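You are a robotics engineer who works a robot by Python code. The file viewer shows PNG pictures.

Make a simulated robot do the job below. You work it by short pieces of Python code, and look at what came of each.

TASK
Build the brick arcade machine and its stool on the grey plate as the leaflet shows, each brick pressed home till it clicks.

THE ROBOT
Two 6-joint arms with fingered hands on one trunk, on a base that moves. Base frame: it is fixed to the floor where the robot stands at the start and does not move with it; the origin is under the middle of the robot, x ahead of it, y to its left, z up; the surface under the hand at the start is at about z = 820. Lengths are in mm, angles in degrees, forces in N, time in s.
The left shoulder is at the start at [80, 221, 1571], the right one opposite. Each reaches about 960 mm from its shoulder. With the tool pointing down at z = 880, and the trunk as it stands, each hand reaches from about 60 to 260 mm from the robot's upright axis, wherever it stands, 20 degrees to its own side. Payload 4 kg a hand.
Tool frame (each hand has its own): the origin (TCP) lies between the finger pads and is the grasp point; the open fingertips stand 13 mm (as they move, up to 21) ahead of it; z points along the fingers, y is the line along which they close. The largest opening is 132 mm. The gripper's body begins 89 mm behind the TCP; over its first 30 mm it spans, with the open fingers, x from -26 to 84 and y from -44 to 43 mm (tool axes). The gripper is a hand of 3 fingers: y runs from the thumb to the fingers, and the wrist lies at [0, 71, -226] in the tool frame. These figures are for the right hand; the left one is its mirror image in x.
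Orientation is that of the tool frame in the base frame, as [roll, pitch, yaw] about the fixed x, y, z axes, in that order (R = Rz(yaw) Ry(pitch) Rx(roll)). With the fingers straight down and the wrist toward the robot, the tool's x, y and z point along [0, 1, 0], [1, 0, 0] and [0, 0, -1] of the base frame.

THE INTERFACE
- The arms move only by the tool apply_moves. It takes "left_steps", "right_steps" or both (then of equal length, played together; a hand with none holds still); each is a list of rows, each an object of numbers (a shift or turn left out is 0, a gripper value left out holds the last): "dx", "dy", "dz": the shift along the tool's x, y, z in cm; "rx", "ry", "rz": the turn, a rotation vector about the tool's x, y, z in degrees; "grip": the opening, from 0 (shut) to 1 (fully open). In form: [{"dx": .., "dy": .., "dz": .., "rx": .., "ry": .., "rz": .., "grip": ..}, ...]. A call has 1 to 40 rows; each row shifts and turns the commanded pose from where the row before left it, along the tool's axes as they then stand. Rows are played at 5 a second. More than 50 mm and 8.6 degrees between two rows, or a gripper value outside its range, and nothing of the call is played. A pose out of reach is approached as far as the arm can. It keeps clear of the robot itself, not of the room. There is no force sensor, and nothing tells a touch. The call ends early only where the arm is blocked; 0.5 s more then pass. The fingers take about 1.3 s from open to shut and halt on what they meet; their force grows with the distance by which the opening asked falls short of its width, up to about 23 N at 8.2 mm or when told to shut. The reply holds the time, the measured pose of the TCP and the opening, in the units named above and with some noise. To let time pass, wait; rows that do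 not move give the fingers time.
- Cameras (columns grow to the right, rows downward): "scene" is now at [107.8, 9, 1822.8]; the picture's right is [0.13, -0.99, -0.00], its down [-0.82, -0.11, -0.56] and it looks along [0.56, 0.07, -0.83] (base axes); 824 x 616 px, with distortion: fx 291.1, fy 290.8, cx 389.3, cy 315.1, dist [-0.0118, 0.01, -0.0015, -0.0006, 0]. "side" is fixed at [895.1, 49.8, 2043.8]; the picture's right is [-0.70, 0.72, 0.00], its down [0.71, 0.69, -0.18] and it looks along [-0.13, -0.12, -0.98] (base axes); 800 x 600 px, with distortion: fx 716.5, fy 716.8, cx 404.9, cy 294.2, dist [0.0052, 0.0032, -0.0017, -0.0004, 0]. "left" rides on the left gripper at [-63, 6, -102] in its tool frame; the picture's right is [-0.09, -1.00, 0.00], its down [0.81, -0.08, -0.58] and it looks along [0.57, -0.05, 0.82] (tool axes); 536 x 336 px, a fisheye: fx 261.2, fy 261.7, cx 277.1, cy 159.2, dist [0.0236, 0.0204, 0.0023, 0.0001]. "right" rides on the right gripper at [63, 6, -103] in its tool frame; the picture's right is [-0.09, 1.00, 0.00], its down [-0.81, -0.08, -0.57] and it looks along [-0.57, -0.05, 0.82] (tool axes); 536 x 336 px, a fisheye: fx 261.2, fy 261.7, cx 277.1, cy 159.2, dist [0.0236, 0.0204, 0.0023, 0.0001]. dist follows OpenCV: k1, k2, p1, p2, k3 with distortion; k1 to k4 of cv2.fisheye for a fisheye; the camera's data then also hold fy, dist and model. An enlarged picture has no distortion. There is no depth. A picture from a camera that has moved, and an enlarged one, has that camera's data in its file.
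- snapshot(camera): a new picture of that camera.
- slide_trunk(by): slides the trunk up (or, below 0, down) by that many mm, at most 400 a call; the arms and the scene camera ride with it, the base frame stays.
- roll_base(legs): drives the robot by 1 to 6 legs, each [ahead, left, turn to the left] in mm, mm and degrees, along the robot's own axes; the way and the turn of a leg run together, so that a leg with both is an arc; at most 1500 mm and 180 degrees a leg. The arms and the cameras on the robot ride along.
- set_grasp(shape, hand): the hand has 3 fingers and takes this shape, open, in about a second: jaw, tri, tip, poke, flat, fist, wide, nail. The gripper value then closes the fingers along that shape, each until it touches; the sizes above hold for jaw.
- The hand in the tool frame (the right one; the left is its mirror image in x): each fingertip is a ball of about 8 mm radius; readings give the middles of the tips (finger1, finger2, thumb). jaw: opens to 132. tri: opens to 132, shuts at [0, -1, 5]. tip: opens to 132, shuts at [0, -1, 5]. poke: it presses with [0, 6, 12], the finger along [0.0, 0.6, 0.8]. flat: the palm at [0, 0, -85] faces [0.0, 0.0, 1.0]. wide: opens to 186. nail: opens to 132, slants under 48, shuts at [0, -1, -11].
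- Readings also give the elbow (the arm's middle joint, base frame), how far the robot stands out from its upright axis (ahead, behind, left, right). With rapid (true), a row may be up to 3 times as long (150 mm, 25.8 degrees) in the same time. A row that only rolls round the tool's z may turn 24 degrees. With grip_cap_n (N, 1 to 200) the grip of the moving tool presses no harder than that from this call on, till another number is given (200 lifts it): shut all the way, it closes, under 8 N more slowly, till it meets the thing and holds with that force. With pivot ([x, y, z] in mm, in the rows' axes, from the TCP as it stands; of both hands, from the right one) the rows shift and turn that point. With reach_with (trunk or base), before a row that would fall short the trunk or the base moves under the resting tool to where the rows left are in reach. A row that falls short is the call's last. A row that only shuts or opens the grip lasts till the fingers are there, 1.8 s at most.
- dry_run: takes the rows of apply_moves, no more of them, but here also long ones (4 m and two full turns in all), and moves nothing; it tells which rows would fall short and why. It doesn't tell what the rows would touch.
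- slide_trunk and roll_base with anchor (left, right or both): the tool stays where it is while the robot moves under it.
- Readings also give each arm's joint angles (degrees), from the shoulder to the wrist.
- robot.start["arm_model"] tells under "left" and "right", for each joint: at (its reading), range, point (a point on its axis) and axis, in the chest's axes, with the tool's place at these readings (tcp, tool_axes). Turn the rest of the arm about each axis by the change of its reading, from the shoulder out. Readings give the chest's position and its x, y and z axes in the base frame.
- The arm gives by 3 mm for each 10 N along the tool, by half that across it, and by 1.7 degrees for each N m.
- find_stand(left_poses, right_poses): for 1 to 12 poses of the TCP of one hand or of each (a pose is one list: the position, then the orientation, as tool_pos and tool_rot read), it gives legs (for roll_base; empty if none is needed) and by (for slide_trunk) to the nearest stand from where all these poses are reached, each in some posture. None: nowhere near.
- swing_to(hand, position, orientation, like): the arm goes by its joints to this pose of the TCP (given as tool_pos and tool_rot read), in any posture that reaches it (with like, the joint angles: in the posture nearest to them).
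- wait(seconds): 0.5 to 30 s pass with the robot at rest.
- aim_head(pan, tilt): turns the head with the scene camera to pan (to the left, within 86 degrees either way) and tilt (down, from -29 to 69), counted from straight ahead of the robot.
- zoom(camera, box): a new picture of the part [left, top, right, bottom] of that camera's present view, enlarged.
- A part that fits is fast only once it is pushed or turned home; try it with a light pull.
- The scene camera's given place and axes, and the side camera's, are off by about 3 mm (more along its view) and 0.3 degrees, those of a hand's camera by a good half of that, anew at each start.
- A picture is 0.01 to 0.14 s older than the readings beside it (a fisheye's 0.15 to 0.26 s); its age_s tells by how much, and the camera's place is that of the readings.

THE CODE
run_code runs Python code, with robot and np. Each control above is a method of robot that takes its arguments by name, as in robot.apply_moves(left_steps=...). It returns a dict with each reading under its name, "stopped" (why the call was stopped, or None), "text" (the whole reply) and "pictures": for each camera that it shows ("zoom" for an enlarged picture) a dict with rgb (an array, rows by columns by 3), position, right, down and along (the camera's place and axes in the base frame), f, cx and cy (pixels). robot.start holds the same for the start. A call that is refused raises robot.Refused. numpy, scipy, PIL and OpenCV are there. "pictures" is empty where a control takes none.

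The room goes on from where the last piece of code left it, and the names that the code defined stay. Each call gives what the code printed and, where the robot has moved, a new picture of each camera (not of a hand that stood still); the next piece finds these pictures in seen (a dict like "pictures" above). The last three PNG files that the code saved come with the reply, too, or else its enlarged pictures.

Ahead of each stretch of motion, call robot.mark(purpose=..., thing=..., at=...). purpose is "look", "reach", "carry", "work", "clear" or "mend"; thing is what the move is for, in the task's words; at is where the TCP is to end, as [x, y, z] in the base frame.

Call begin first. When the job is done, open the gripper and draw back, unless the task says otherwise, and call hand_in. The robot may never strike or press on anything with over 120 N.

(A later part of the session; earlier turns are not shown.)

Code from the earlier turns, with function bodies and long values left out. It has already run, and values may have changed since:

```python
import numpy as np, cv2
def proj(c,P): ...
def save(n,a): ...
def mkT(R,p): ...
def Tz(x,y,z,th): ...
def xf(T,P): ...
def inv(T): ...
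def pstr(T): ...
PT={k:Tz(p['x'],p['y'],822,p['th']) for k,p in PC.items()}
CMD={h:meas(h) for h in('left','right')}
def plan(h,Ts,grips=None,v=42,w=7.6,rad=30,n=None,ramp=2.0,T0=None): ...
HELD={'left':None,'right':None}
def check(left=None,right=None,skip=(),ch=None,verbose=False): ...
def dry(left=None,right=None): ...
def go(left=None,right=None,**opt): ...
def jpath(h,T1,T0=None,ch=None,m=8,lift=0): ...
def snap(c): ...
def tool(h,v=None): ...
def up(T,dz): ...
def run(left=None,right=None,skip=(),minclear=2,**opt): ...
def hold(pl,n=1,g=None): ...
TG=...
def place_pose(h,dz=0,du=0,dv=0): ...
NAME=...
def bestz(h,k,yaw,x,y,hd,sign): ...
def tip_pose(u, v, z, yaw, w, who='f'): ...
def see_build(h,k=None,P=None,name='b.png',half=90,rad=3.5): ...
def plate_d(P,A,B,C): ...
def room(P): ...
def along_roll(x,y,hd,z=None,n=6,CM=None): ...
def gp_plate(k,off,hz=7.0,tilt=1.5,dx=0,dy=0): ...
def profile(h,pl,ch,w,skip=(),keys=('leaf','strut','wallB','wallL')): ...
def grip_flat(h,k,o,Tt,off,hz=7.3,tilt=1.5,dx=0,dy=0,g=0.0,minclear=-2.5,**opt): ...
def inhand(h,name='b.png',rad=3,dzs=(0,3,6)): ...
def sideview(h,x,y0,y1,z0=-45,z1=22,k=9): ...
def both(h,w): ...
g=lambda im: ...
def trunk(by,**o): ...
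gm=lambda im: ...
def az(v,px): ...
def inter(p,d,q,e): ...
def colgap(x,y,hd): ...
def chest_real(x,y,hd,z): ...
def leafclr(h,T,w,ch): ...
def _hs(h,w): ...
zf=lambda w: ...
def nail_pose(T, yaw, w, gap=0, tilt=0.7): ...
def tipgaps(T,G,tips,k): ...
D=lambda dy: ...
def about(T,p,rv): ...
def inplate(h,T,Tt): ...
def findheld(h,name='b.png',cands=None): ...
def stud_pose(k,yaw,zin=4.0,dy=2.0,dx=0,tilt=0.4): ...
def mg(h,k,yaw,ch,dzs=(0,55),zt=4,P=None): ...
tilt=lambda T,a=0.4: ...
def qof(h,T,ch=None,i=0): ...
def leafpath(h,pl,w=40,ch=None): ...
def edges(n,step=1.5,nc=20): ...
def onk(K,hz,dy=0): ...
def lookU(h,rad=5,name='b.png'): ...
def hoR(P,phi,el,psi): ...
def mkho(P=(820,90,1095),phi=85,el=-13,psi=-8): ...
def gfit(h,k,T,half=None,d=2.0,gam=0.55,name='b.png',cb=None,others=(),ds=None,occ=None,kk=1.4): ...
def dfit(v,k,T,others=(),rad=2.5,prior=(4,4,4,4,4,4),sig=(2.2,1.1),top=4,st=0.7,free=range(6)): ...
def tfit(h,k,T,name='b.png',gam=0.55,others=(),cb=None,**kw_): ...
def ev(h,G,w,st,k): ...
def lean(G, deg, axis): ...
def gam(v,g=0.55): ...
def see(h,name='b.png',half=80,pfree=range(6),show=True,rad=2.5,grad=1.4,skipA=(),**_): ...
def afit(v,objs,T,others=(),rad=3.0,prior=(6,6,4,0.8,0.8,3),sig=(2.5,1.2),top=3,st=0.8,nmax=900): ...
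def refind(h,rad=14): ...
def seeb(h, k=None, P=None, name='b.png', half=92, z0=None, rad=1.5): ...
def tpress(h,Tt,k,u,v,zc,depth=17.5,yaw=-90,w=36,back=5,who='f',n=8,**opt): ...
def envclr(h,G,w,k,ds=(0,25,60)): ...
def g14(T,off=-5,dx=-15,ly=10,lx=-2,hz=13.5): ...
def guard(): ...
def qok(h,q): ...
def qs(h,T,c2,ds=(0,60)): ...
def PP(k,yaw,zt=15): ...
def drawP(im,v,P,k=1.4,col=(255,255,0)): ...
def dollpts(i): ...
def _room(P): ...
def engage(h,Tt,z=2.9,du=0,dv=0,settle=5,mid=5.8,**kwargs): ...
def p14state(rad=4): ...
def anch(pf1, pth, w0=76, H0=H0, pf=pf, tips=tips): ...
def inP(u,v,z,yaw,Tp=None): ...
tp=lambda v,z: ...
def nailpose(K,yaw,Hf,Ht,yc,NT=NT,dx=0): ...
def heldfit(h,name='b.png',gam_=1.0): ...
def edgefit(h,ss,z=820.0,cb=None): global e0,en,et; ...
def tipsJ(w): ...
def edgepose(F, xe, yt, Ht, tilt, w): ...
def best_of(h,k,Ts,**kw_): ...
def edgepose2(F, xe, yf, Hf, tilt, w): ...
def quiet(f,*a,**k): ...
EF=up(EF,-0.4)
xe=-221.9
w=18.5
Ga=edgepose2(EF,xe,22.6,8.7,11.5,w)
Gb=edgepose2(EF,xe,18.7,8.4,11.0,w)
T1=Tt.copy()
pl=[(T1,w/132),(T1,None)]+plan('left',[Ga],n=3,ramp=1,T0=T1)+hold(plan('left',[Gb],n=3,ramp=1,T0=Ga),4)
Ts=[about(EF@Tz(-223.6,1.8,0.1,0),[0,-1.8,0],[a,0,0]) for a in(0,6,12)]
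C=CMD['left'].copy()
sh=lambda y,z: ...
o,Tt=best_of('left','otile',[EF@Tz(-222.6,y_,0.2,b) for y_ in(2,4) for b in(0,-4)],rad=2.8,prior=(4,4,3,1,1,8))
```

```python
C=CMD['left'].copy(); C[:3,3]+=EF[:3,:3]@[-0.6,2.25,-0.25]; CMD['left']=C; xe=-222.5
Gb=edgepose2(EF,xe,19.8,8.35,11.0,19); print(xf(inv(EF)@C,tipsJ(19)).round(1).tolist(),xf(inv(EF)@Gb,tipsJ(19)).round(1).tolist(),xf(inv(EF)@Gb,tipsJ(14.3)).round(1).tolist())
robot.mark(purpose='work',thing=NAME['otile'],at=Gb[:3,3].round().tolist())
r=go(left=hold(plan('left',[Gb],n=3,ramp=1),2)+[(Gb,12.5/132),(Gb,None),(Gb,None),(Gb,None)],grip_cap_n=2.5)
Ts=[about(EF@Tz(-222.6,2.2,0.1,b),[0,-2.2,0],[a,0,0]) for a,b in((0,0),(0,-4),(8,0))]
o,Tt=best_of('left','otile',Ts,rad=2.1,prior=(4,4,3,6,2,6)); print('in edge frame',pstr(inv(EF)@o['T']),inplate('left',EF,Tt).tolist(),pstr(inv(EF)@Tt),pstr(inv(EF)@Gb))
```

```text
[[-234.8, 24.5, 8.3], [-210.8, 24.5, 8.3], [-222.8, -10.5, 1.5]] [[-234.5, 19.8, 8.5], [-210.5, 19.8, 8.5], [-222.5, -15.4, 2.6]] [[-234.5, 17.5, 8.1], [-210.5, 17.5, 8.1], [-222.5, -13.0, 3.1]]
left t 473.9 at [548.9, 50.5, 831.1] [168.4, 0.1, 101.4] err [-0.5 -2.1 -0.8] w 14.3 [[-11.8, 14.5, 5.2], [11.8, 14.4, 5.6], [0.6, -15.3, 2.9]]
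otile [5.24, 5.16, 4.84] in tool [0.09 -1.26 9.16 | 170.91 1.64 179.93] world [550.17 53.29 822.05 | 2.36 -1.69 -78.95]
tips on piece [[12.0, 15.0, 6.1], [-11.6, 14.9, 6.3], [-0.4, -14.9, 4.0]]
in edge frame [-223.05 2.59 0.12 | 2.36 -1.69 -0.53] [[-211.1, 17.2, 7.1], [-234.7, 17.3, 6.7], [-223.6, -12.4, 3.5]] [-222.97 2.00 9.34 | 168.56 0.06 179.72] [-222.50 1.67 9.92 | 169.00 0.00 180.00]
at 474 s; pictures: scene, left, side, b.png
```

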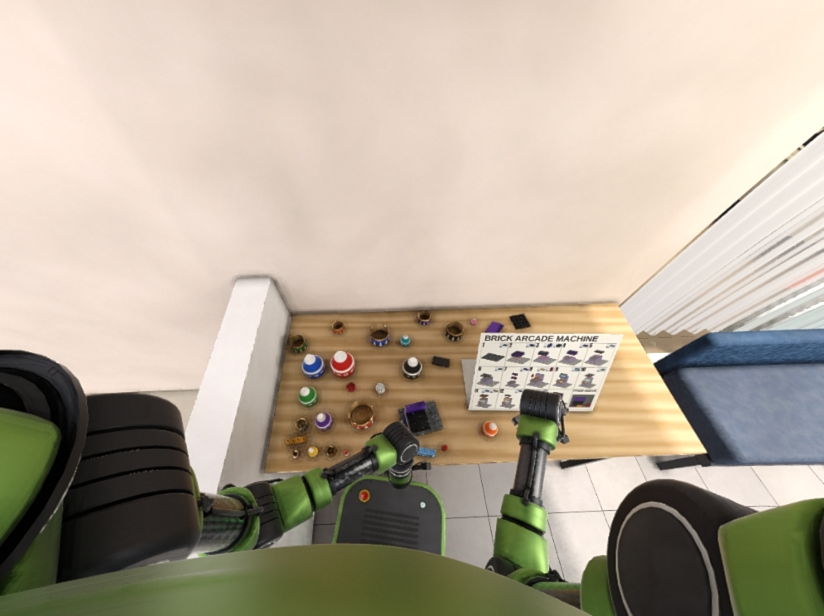

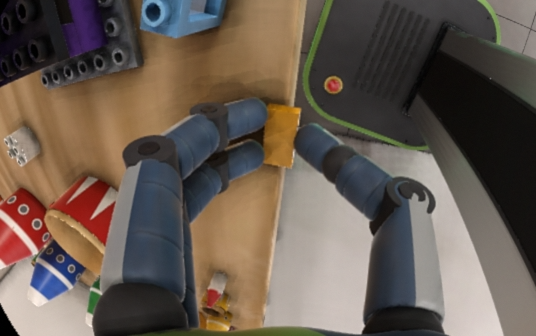

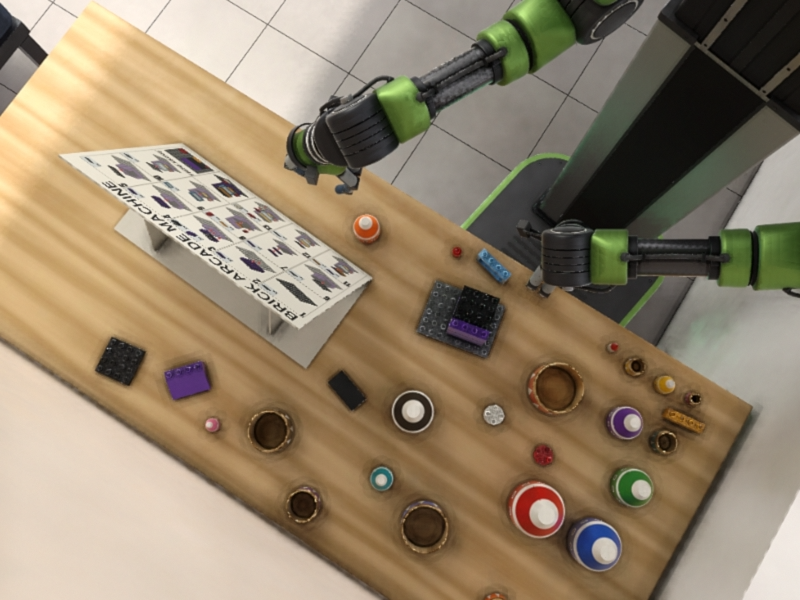

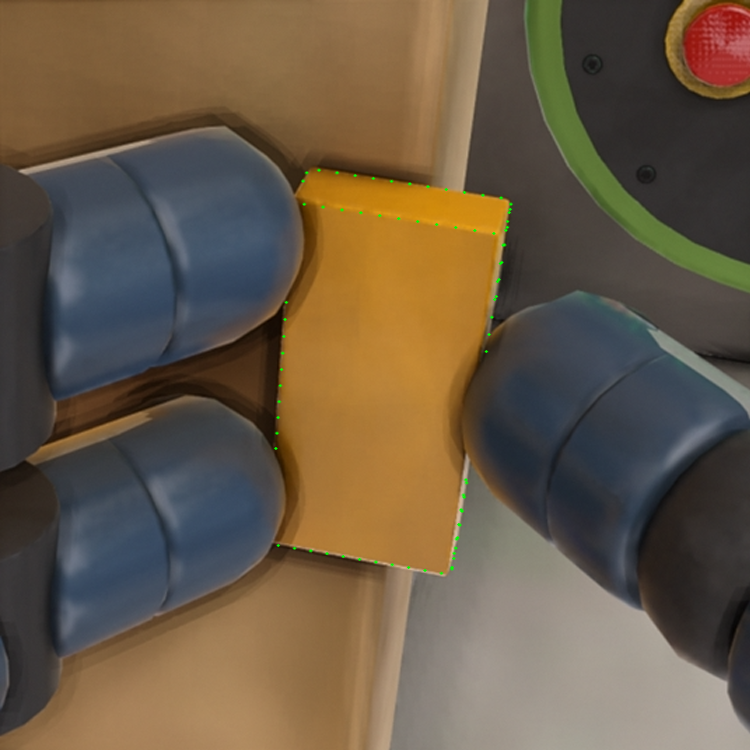

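```python
C=about(CMD['left'],[0,14.5,5.4],[-5.5,0,0]); C[:3,3]+=EF[:3,:3]@[0,-1.0,-0.5]
r=go(left=hold(plan('left',[C],n=4,ramp=1),4))
Ts=[about(EF@Tz(-223,1.8,0.1,-0.5),[0,-1.8,0],[a,0,0]) for a in(0,5,10,15)]
o,Tt=best_of('left','otile',Ts,rad=2.1,prior=(4,4,3,6,2,6)); print('in edge frame',pstr(inv(EF)@o['T']),inplate('left',EF,Tt).tolist(),pstr(inv(EF)@Tt),pstr(inv(EF)@C))
```

```text
left t 475.6 at [545.6, 50.5, 829.6] [163.2, 0.0, 101.4] err [-2.6 -1.8 -0.3] w 15.3 [[-11.8, 14.5, 5.2], [11.8, 14.4, 5.6], [0.0, -14.9, 3.4]]
otile [5.01, 4.61, 4.41, 4.37] in tool [0.21 -1.17 8.53 | 165.31 0.75 179.74] world [548.57 53.08 821.17 | 2.16 -0.79 -78.56]
tips on piece [[12.1, 14.3, 7.0], [-11.5, 14.3, 6.9], [0.2, -14.6, 1.5]]
in edge frame [-223.16 0.98 -0.77 | 2.16 -0.79 -0.13] [[-211.1, 15.0, 7.0], [-234.7, 15.1, 6.6], [-223.0, -13.6, 0.2]] [-222.96 -0.37 7.73 | 163.15 -0.01 179.83] [-222.50 0.49 7.94 | 163.50 0.00 180.00]
at 476 s; pictures: scene, left, side, b.png
```

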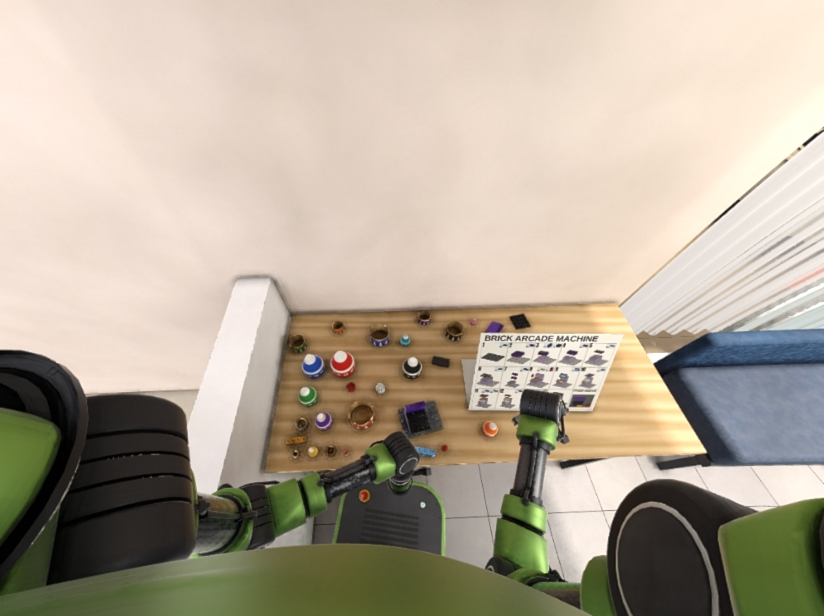

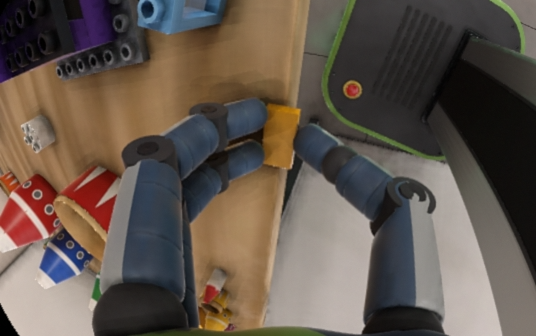

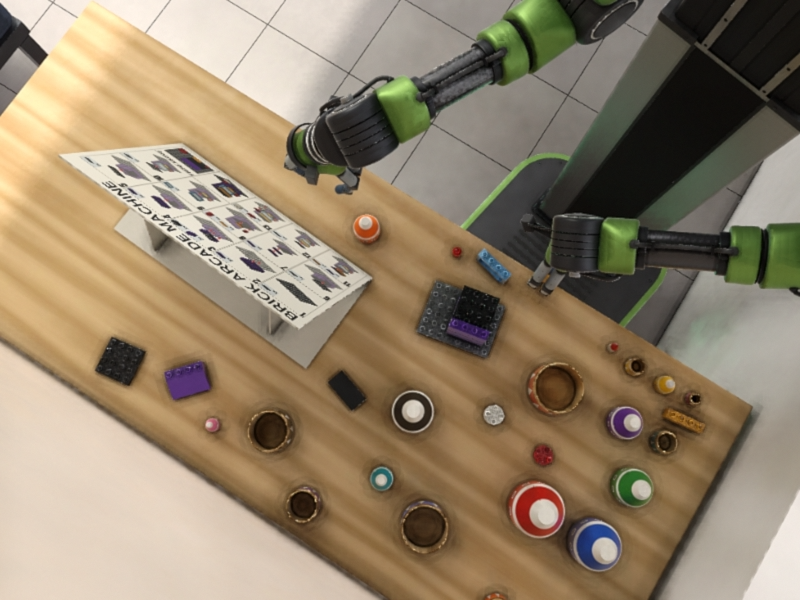

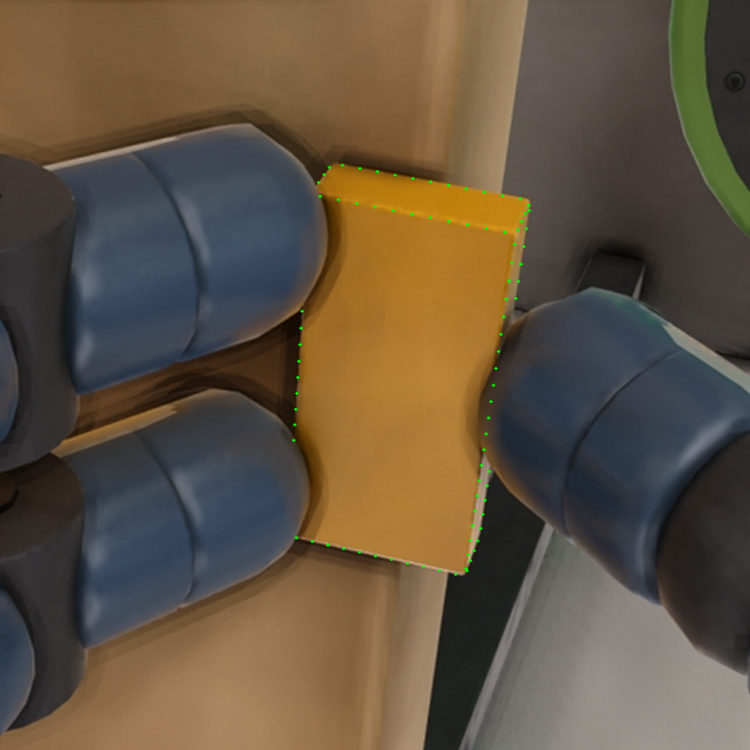

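```python
G_=inv(Tt)@o['T']; C=CMD['left'].copy(); sh=lambda y,z:mkT(C[:3,:3],C[:3,3]+EF[:3,:3]@[0,y,z])
robot.mark(purpose='carry',thing=NAME['otile'],at=xf(PT['plate'],TG['otile'][:3]).round().tolist())
r=go(left=[(sh(0.7,0.9),None),(sh(2.5,2.0),None),(sh(4.2,3.8),None),(sh(4.8,4.5),None),(sh(4.8,4.5),None),(sh(4.8,4.5),None)])
T_=tool('left')@G_
Ts=[T_,about(T_,[0,7.9,6],[8,0,0]),about(T_,[0,-7.9,0],[-8,0,0]),about(T_,[0,-7.9,0],[-16,0,0]),EF@Tz(-223,5.5,0,0)]
o,Tt=best_of('left','otile',Ts,rad=2.1,prior=(4,4,3,6,2,6)); print('in edge frame',pstr(inv(EF)@o['T']),inplate('left',EF,Tt).tolist())
```

```text
left t 477.4 at [552.6, 50.9, 835.4] [163.3, 0.0, 101.3] err [-0.3 -2.4  1. ] w 13.8 [[-11.7, 12.7, 4.0], [12.3, 14.1, 5.3], [0.5, -13.6, 3.1]]
otile [3.91, 3.32, 3.31, 3.31, 3.18] in tool [0.83 -0.60 11.34 | 148.28 -0.78 176.93] world [553.59 54.76 823.70 | -14.95 -0.07 -75.45]
tips on piece [[13.1, 6.8, 13.0], [-10.8, 9.9, 13.1], [-0.5, -15.4, 0.2]]
in edge frame [-223.80 6.23 1.76 | -14.95 -0.07 2.97] [[-211.2, 16.8, 12.6], [-235.2, 18.6, 11.8], [-223.5, -8.6, 5.9]]
at 477 s; pictures: scene, left, side, b.png
```

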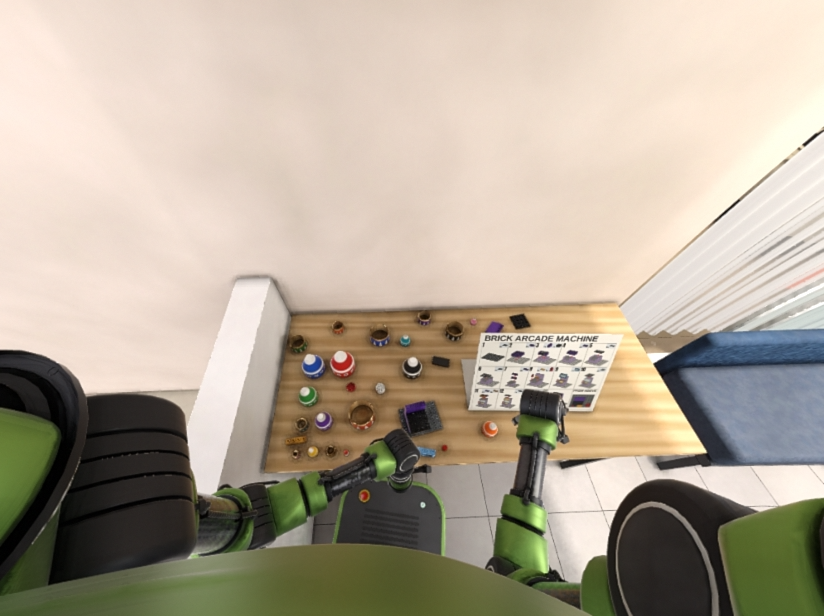

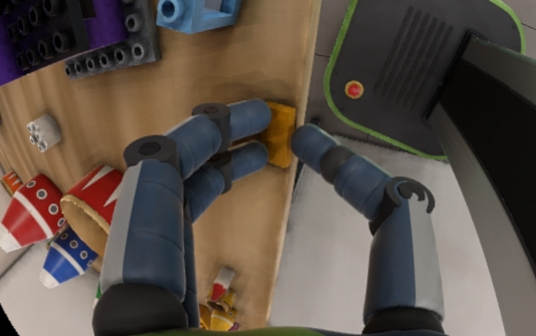

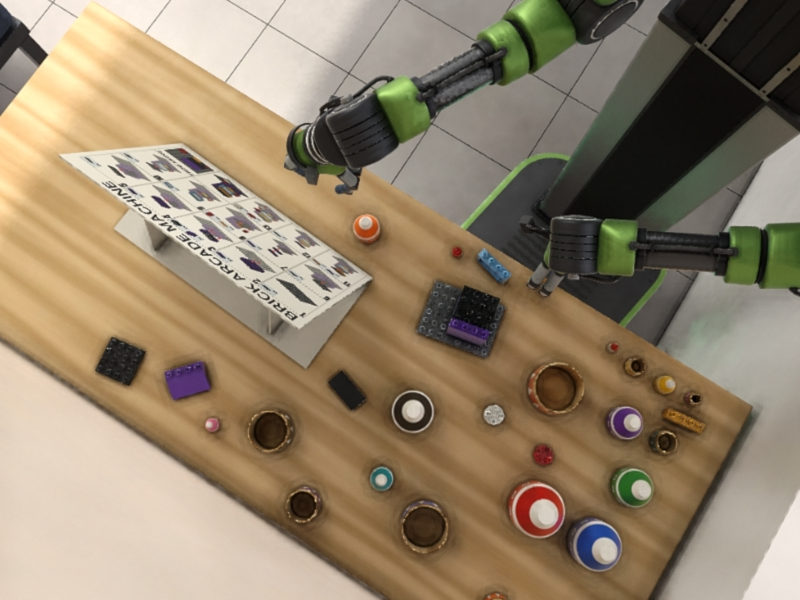

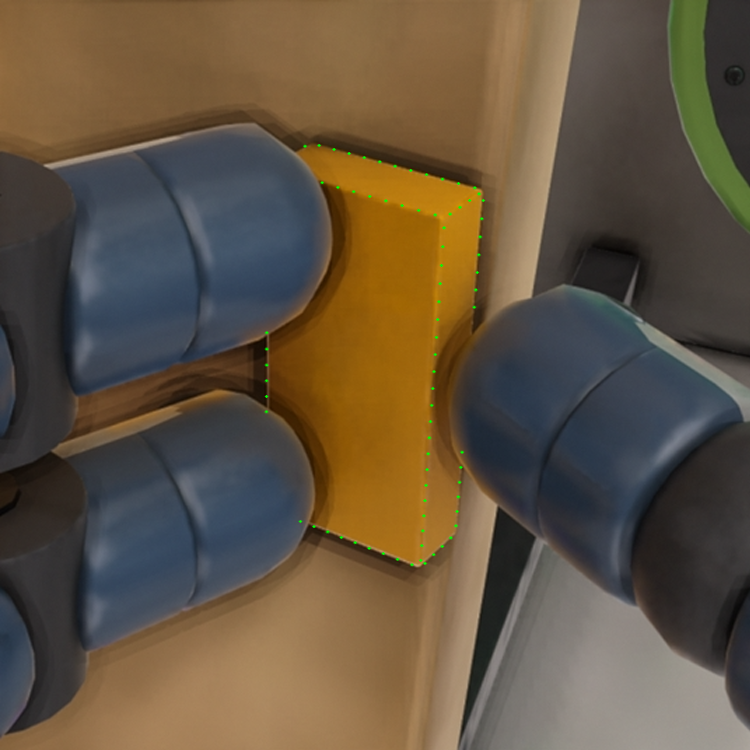

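```python
cb=snap('right'); uv=proj(cb,np.array([552,51,835.])); print(uv,cb['position'])
save('a.png',cb['rgb'])
a=sideview('left',-12,0,30,z0=-25,z1=30,k=12); b=sideview('left',12,0,30,z0=-25,z1=30,k=12); c=sideview('left',0,-30,0,z0=-25,z1=30,k=12)
save('b.png',np.hstack([c,a,b]))
```

```text
[560.65152526 114.672652  ] [ 653.1 -329.1 1057.7]
at 477 s; pictures: a.png, b.png
```

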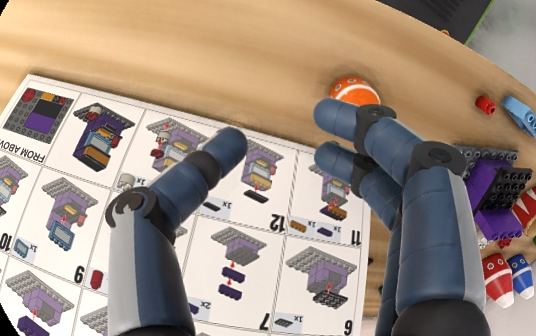

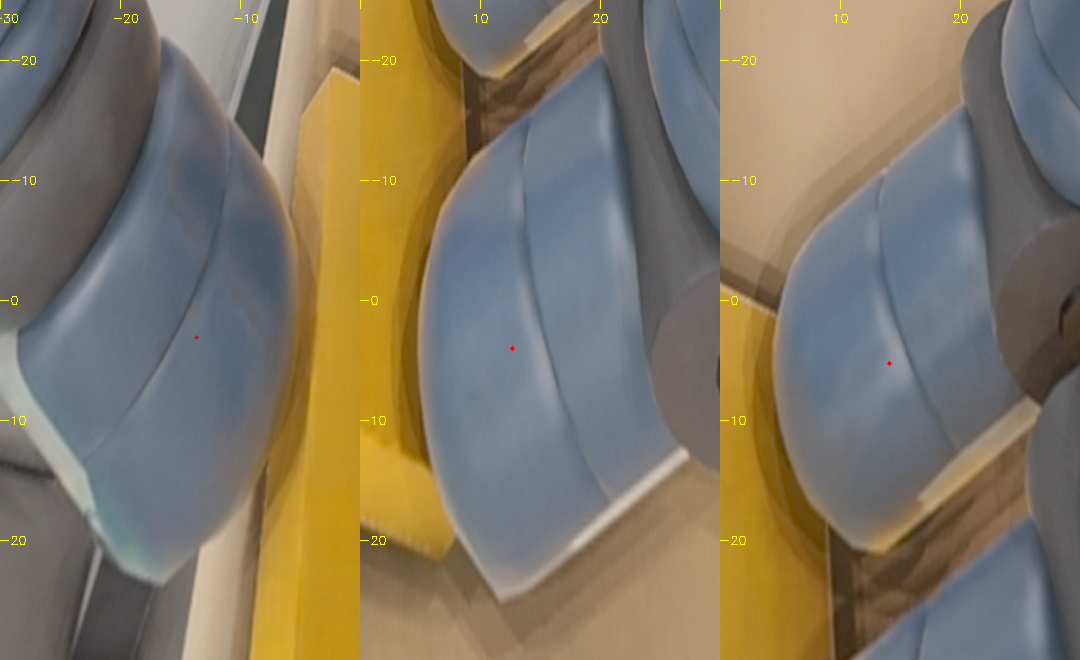

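```python
C=CMD['left'].copy(); xe=-223.3
Hv=edgepose(EF,xe,25.5,21,19,22); T1=up(C,48); T2=up(Hv,42)
W=jpath('left',T2,T0=T1,m=8,lift=18)
Ca=C.copy(); Ca[:3,3]+=EF[:3,:3]@[0,0.5,-1.0]
pl=[(Ca,20/132),(Ca,None)]+hold(plan('left',[up(C,18),T1]+W+[Hv],[22/132]*11,v=26,w=8.2,rad=10,ramp=2,T0=Ca),5)
c=check(left=pl,skip=('otile',)); print(c,dry(pl,None)); print([pstr(T) for T in W[1::2]])
c2=check(left=[(edgepose(EF,xe,20,8.7,21,15),15/132)],skip=('otile',)); print(c2)
```

```text
{'left': {'n': 36, 'clear': (23.9, 'win', 'fing', 9), 'margin': (21, 27), 'jump': 6, 'q': [-86, -14, 80, -60, -83, -66]}, 'arms': 109} ['every row is in reach']
['[575.06 29.16 889.56 | 150.29 -4.63 58.28]', '[563.68 10.87 890.80 | 154.03 -17.45 12.36]', '[546.25 22.02 880.56 | 175.99 -19.51 -37.48]', '[553.17 54.16 882.24 | -161.00 0.00 -78.42]']
{'left': {'n': 1, 'clear': (41.3, 'win', 'fing', 0), 'margin': (19, 0), 'jump': 0, 'q': [-88, -12, 75, -61, -84, -62]}, 'arms': 137}
at 477 s; pictures: scene, side
```

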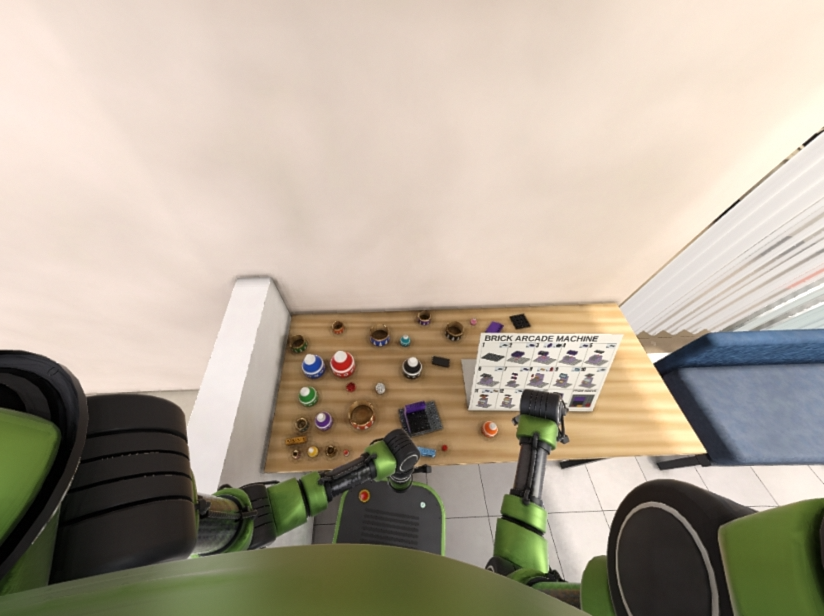

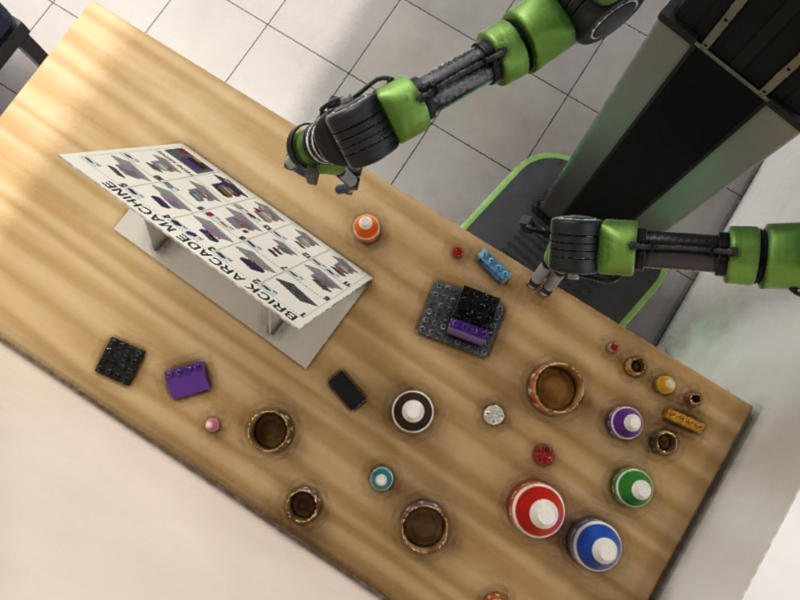

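```python
robot.mark(purpose='mend',thing=NAME['otile'],at=[549,53,829])
r=run(left=pl,skip=('otile',),grip_cap_n=200)
o,Tt=best_of('left','otile',[EF@Tz(xe,6.2,0,b) for b in(3,-3,9)],rad=3.5,prior=(4,4,3,1,1,8))
E_=quiet(edgefit,'left',[150,165,180,265,280],z=821.0); print(E_[:,1].round(1))
print('in edge frame',pstr(inv(EF)@o['T']),inplate('left',EF,Tt).tolist(),pstr(inv(EF)@Tt),pstr(inv(EF)@CMD['left']))
```

```text
{'left': {'n': 36, 'clear': (23.9, 'win', 'fing', 9), 'margin': (21, 27), 'jump': 6, 'q': [-86, -14, 80, -60, -83, -66]}, 'arms': 109} 
left t 484.7 at [551.3, 52.6, 839.9] [-160.9, 0.0, -78.7] err [-1.9 -1.6 -0.3] w 23.2 [[-11.8, 18.9, 5.1], [12.2, 19.3, 4.9], [0.0, -20.6, 4.5]]
otile [4.45, 4.36, 4.3] in tool [-0.72 1.38 19.11 | 161.40 -1.17 -3.78] world [557.07 56.66 821.61 | 0.38 -0.20 -74.59]
tips on piece [[-12.5, -20.3, 7.7], [11.4, -22.4, 7.7], [1.9, 16.1, 20.9]]
[-5.3 -5.3 -5.3 -5.3 -5.3 -5.3 -5.4 -5.4 -5.4 -5.5 -5.5 -5.5 -5.5 -5.5]
in edge frame [-224.97 10.03 -0.32 | 0.38 -0.20 3.83] [[-236.1, -11.1, 7.2], [-212.1, -11.6, 7.3], [-224.2, 26.0, 20.7]] [-224.28 5.10 18.20 | -160.98 -0.07 -0.12] [-223.30 5.70 18.31 | -161.00 0.00 0.00]
at 485 s; pictures: scene, left, side, b.png
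```

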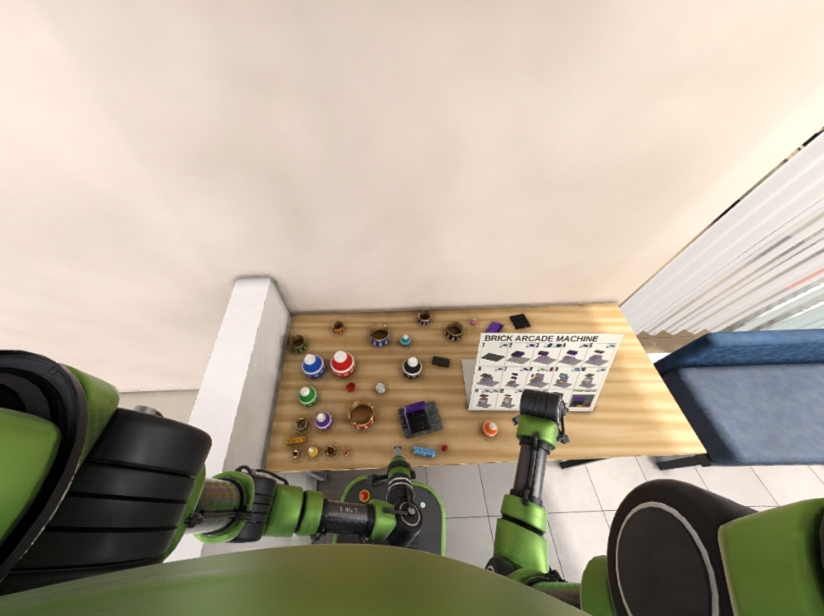

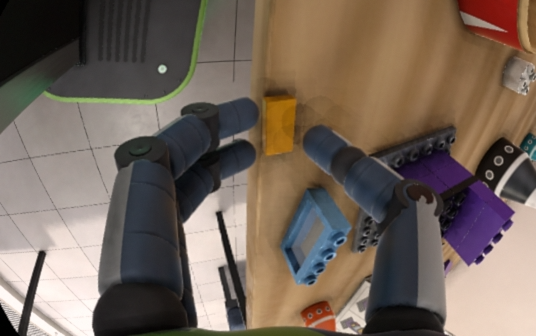

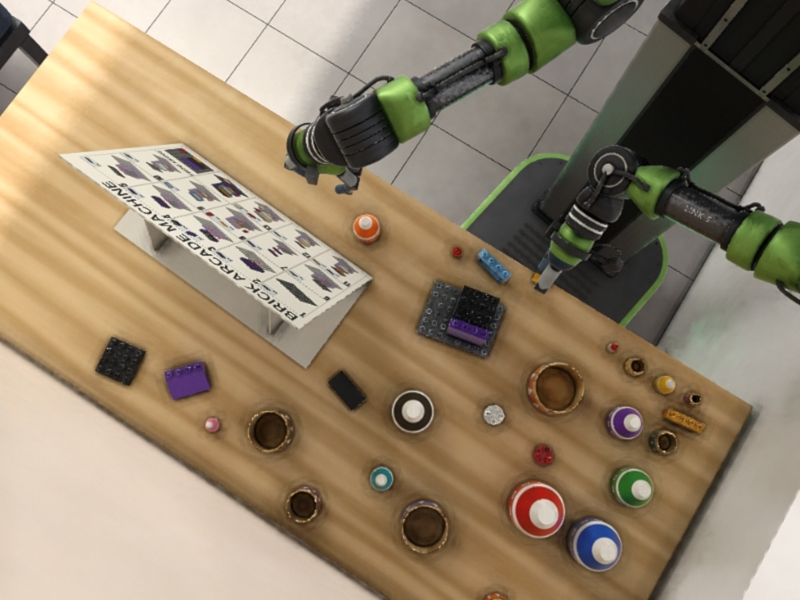

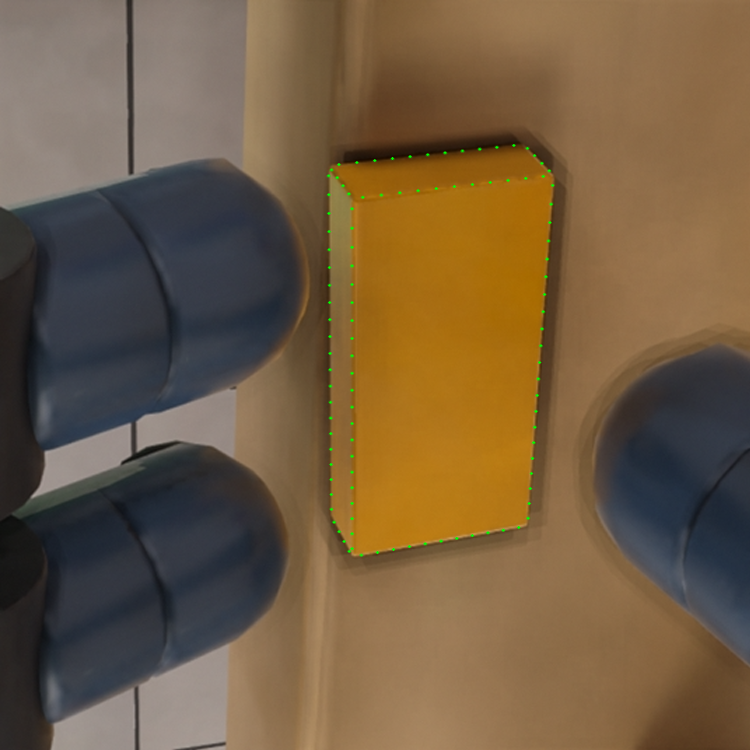

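```python
CMD['left']=Tt; xe=-224.6; EF=up(EF,-0.2)
G1=edgepose(EF,xe,28.3,9.5,15,22); G2=edgepose(EF,xe,21.0,9.2,18.0,22)
for G,w in((G1,22),(G2,22),(G2,15.3)): print(xf(inv(EF)@G,tipsJ(w))[1:].round(1).tolist())
pl=plan('left',[G1],n=3,ramp=1)+hold(plan('left',[G2],n=4,ramp=1,T0=G1),2)
robot.mark(purpose='reach',thing=NAME['otile'],at=G2[:3,3].round().tolist())
r=go(left=pl+[(G2,13.3/132),(G2,None)],grip_cap_n=2)
Ts=[about(EF@Tz(xe,2.2,0,b),[0,-2.2,0],[a,0,0]) for a,b in((0,0),(0,4),(7,0),(-6,0))]
o,Tt=best_of('left','otile',Ts,rad=2.1,prior=(4,4,3,6,2,6)); print('in edge frame',pstr(inv(EF)@o['T']),inplate('left',EF,Tt).tolist(),pstr(inv(EF)@Tt),pstr(inv(EF)@G2))
```

```text
[[-236.6, -8.8, -1.4], [-224.6, 28.3, 9.5]]
[[-236.6, -15.4, -3.6], [-224.6, 21.0, 9.2]]
[[-236.6, -12.2, -2.5], [-224.6, 17.8, 8.2]]
left t 487.7 at [548.2, 53.8, 829.3] [-161.7, 0.1, -78.7] err [-0.3 -0.7  0.7] w 15.8 [[-11.8, 15.0, 4.8], [11.5, 15.7, 5.3], [0.1, -17.0, 3.7]]
otile [4.29, 4.27, 4.22, 4.19] in tool [-0.27 -0.35 7.76 | 162.28 0.85 0.05] world [550.58 53.76 821.80 | 0.64 -0.74 -78.91]
tips on piece [[-11.5, -15.6, -1.7], [11.8, -16.0, -2.7], [0.4, 14.6, 8.9]]
in edge frame [-223.42 3.08 0.06 | 0.64 -0.74 -0.48] [[-235.0, -12.4, -2.0], [-211.7, -13.0, -2.7], [-223.0, 17.6, 9.2]] [-223.15 0.30 7.32 | -161.64 0.05 -0.17] [-224.60 1.15 6.85 | -162.00 0.00 0.00]
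at 488 s; pictures: scene, left, side, b.png
```

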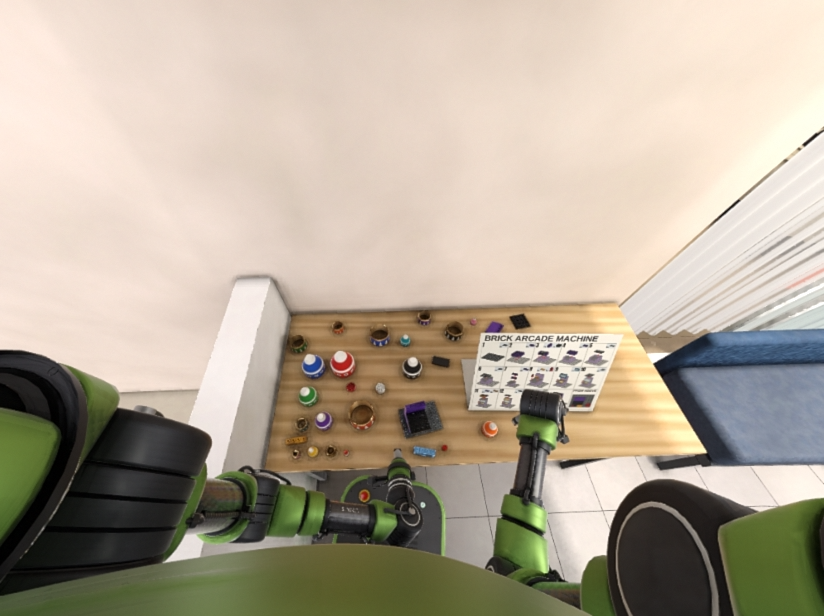

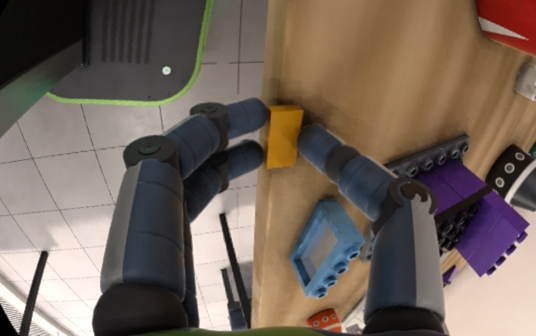

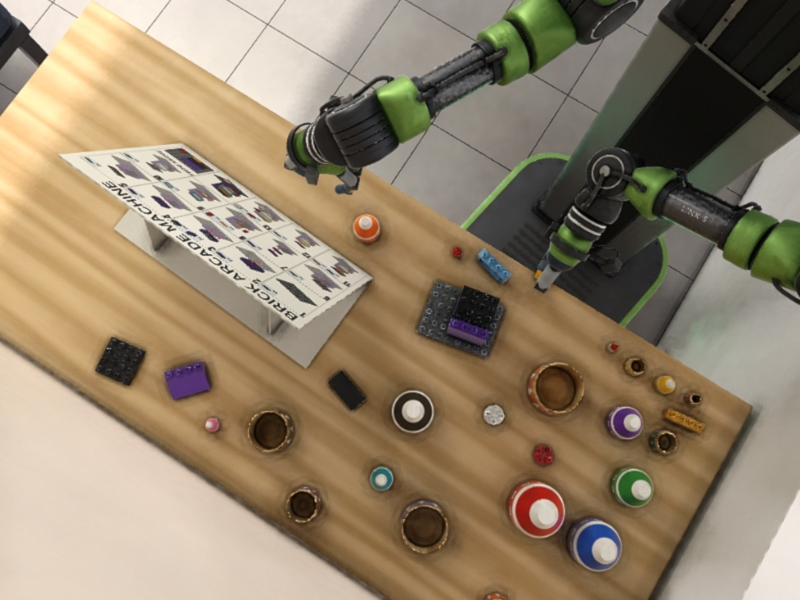

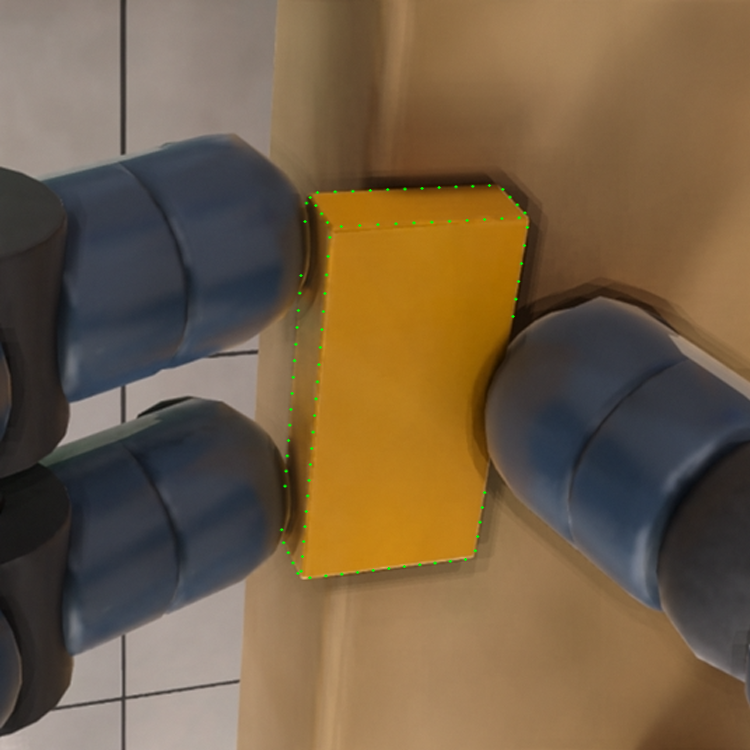

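```python
HELD['left']=('otile',inv(Tt)@o['T']); C=CMD['left'].copy(); sh=lambda x,y,z:mkT(C[:3,:3],C[:3,3]+EF[:3,:3]@[x,y,z])
H=place_pose('left',6.8); H[:3,3]+=[0,0.5,0]; M2=up(H,13); M2[:3,3]+=PT['plate'][:3,:3]@[-22,-10,0]
M1=sh(8,42,42)
pl=plan('left',[sh(0,4,15),M1,M2,H],v=21,rad=9,ramp=2)
print(len(pl),[xf(inv(EF)@T,tipsJ(15.5))[0,1:].round().tolist() for T,_ in pl[:4]])
for T,_ in pl[-6:]: print(xf(inv(PT['plate'])@T@HELD['left'][1],[0,0,-51.2]).round(1),xf(inv(PT['plate'])@T,tipsJ(15.5))[0].round(1))
c=check(left=pl); print(c,dry(pl,None))
for i in range(len(pl)): print(check(left=[pl[i]])['left']['clear'][:3],end=' ')
```

```text
11 [[-11.0, 2.0], [-5.0, 14.0], [10.0, 26.0], [25.0, 36.0]]
[-64.4 -66.9   2.2] [-54.6 -84.4  51.2]
[-48.3 -60.3   8.9] [-37.6 -77.4  57.9]
[-32.2 -53.7  15.7] [-20.5 -70.3  64.7]
[-15.6 -46.7  15.8] [ -3.3 -62.9  64.7]
[ -4.3 -41.5   9. ] [  8.1 -57.7  58. ]
[ -0.5 -39.8   6.8] [ 11.9 -56.   55.7]
{'left': {'n': 11, 'clear': (1.3, 'k34', 'fing', 10), 'margin': (21, 0), 'jump': 4, 'q': [-68, 2, 73, -59, -83, -78]}, 'arms': 86} ['every row is in reach']
(42.9, 'win', 'fing') (39.9, 'win', 'held') (32.5, 'win', 'held') (26.1, 'win', 'fing') (13.3, 'win', 'fing') (6.1, 'win', 'fing') (5.0, 'k34', 'fing') (11.0, 'k34', 'fing') (11.6, 'k34', 'fing') (4.0, 'k34', 'fing') (1.3, 'k34', 'fing')
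at 488 s; pictures: scene, side
```

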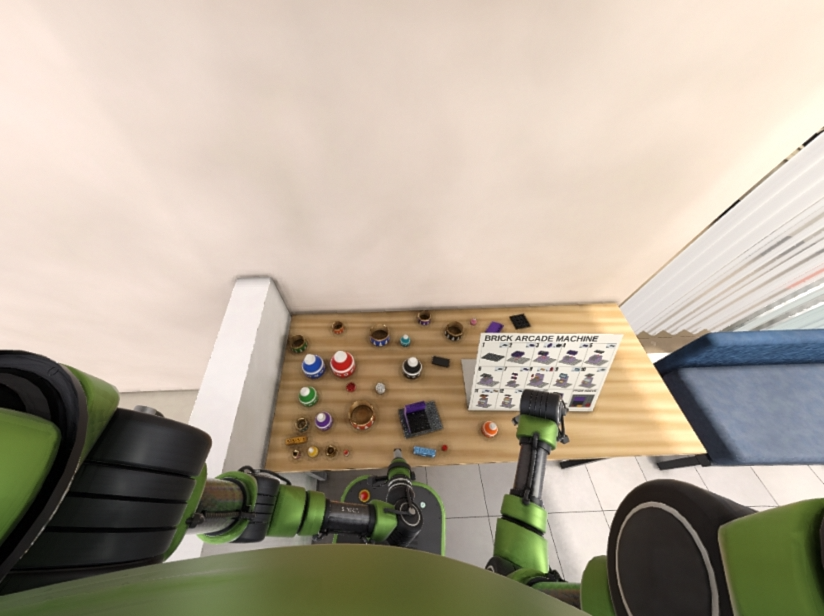

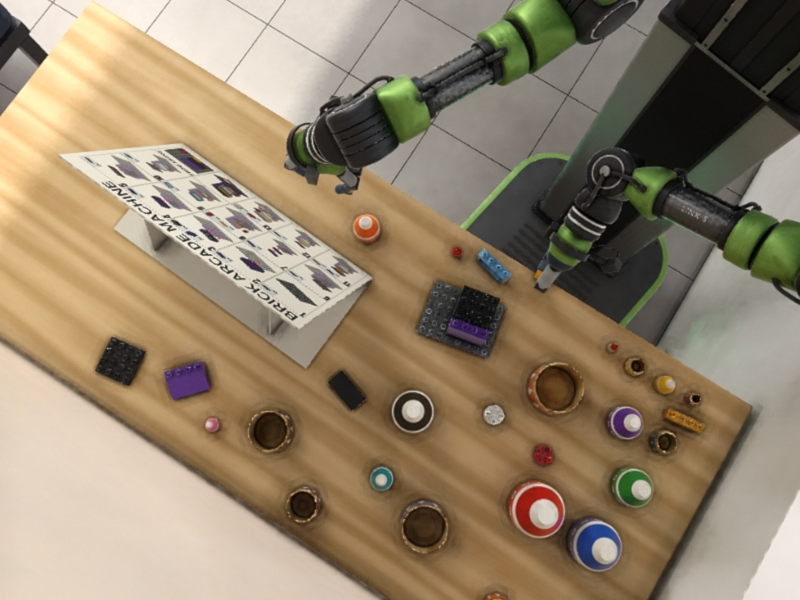

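```python
M1=sh(10,58,66); M2=up(H,12); M2[:3,3]+=PT['plate'][:3,:3]@[-18,-3,0]
pl=plan('left',[sh(0,4,15),M1,M2,H],v=21,rad=9,ramp=2)
cl=[check(left=[p])['left']['clear'][0] for p in pl]; print(len(pl),cl)
assert min(cl[:-2])>8
robot.mark(purpose='carry',thing=NAME['otile'],at=H[:3,3].round().tolist())
r=run(left=hold(pl,2),minclear=0); Tt=see('left',rad=2.5,half=80,grad=2.1)
```

```text
11 [42.9, 39.8, 33.0, 27.9, 28.8, 21.9, 13.7, 12.8, 10.2, 3.5, 1.3]
{'left': {'n': 13, 'clear': (1.3, 'k34', 'fing', 10), 'margin': (21, 0), 'jump': 5, 'q': [-68, 2, 73, -59, -83, -78]}, 'arms': 86} 
left t 490.5 at [662.7, -20.4, 888.0] [-162.2, 0.8, -66.7] err [-0.9 -4.6  0.8] w 13.7 [[-12.2, 15.8, 5.7], [11.5, 15.7, 5.3], [0.6, -16.3, 4.4]]
off target [1.27 -1.21 7.02 | -0.91 1.12 -0.14] | in hand [-0.58 0.20 7.98 | 161.38 -0.16 0.32] | plate [703.42 0.53 821.20 | 0.19 -0.07 -66.89]
   tool [664.00 -18.35 886.93 | -162.10 0.80 -66.76] cmd [663.64 -15.81 887.22 | -162.14 0.77 -66.48] score 5.58 n 2344 2481 0.25 tips [[-11.5, -15.6, -2.9], [12.2, -15.5, -2.4], [1.1, 14.5, 8.7]]
at 490 s; pictures: scene, left, side, b.png
```

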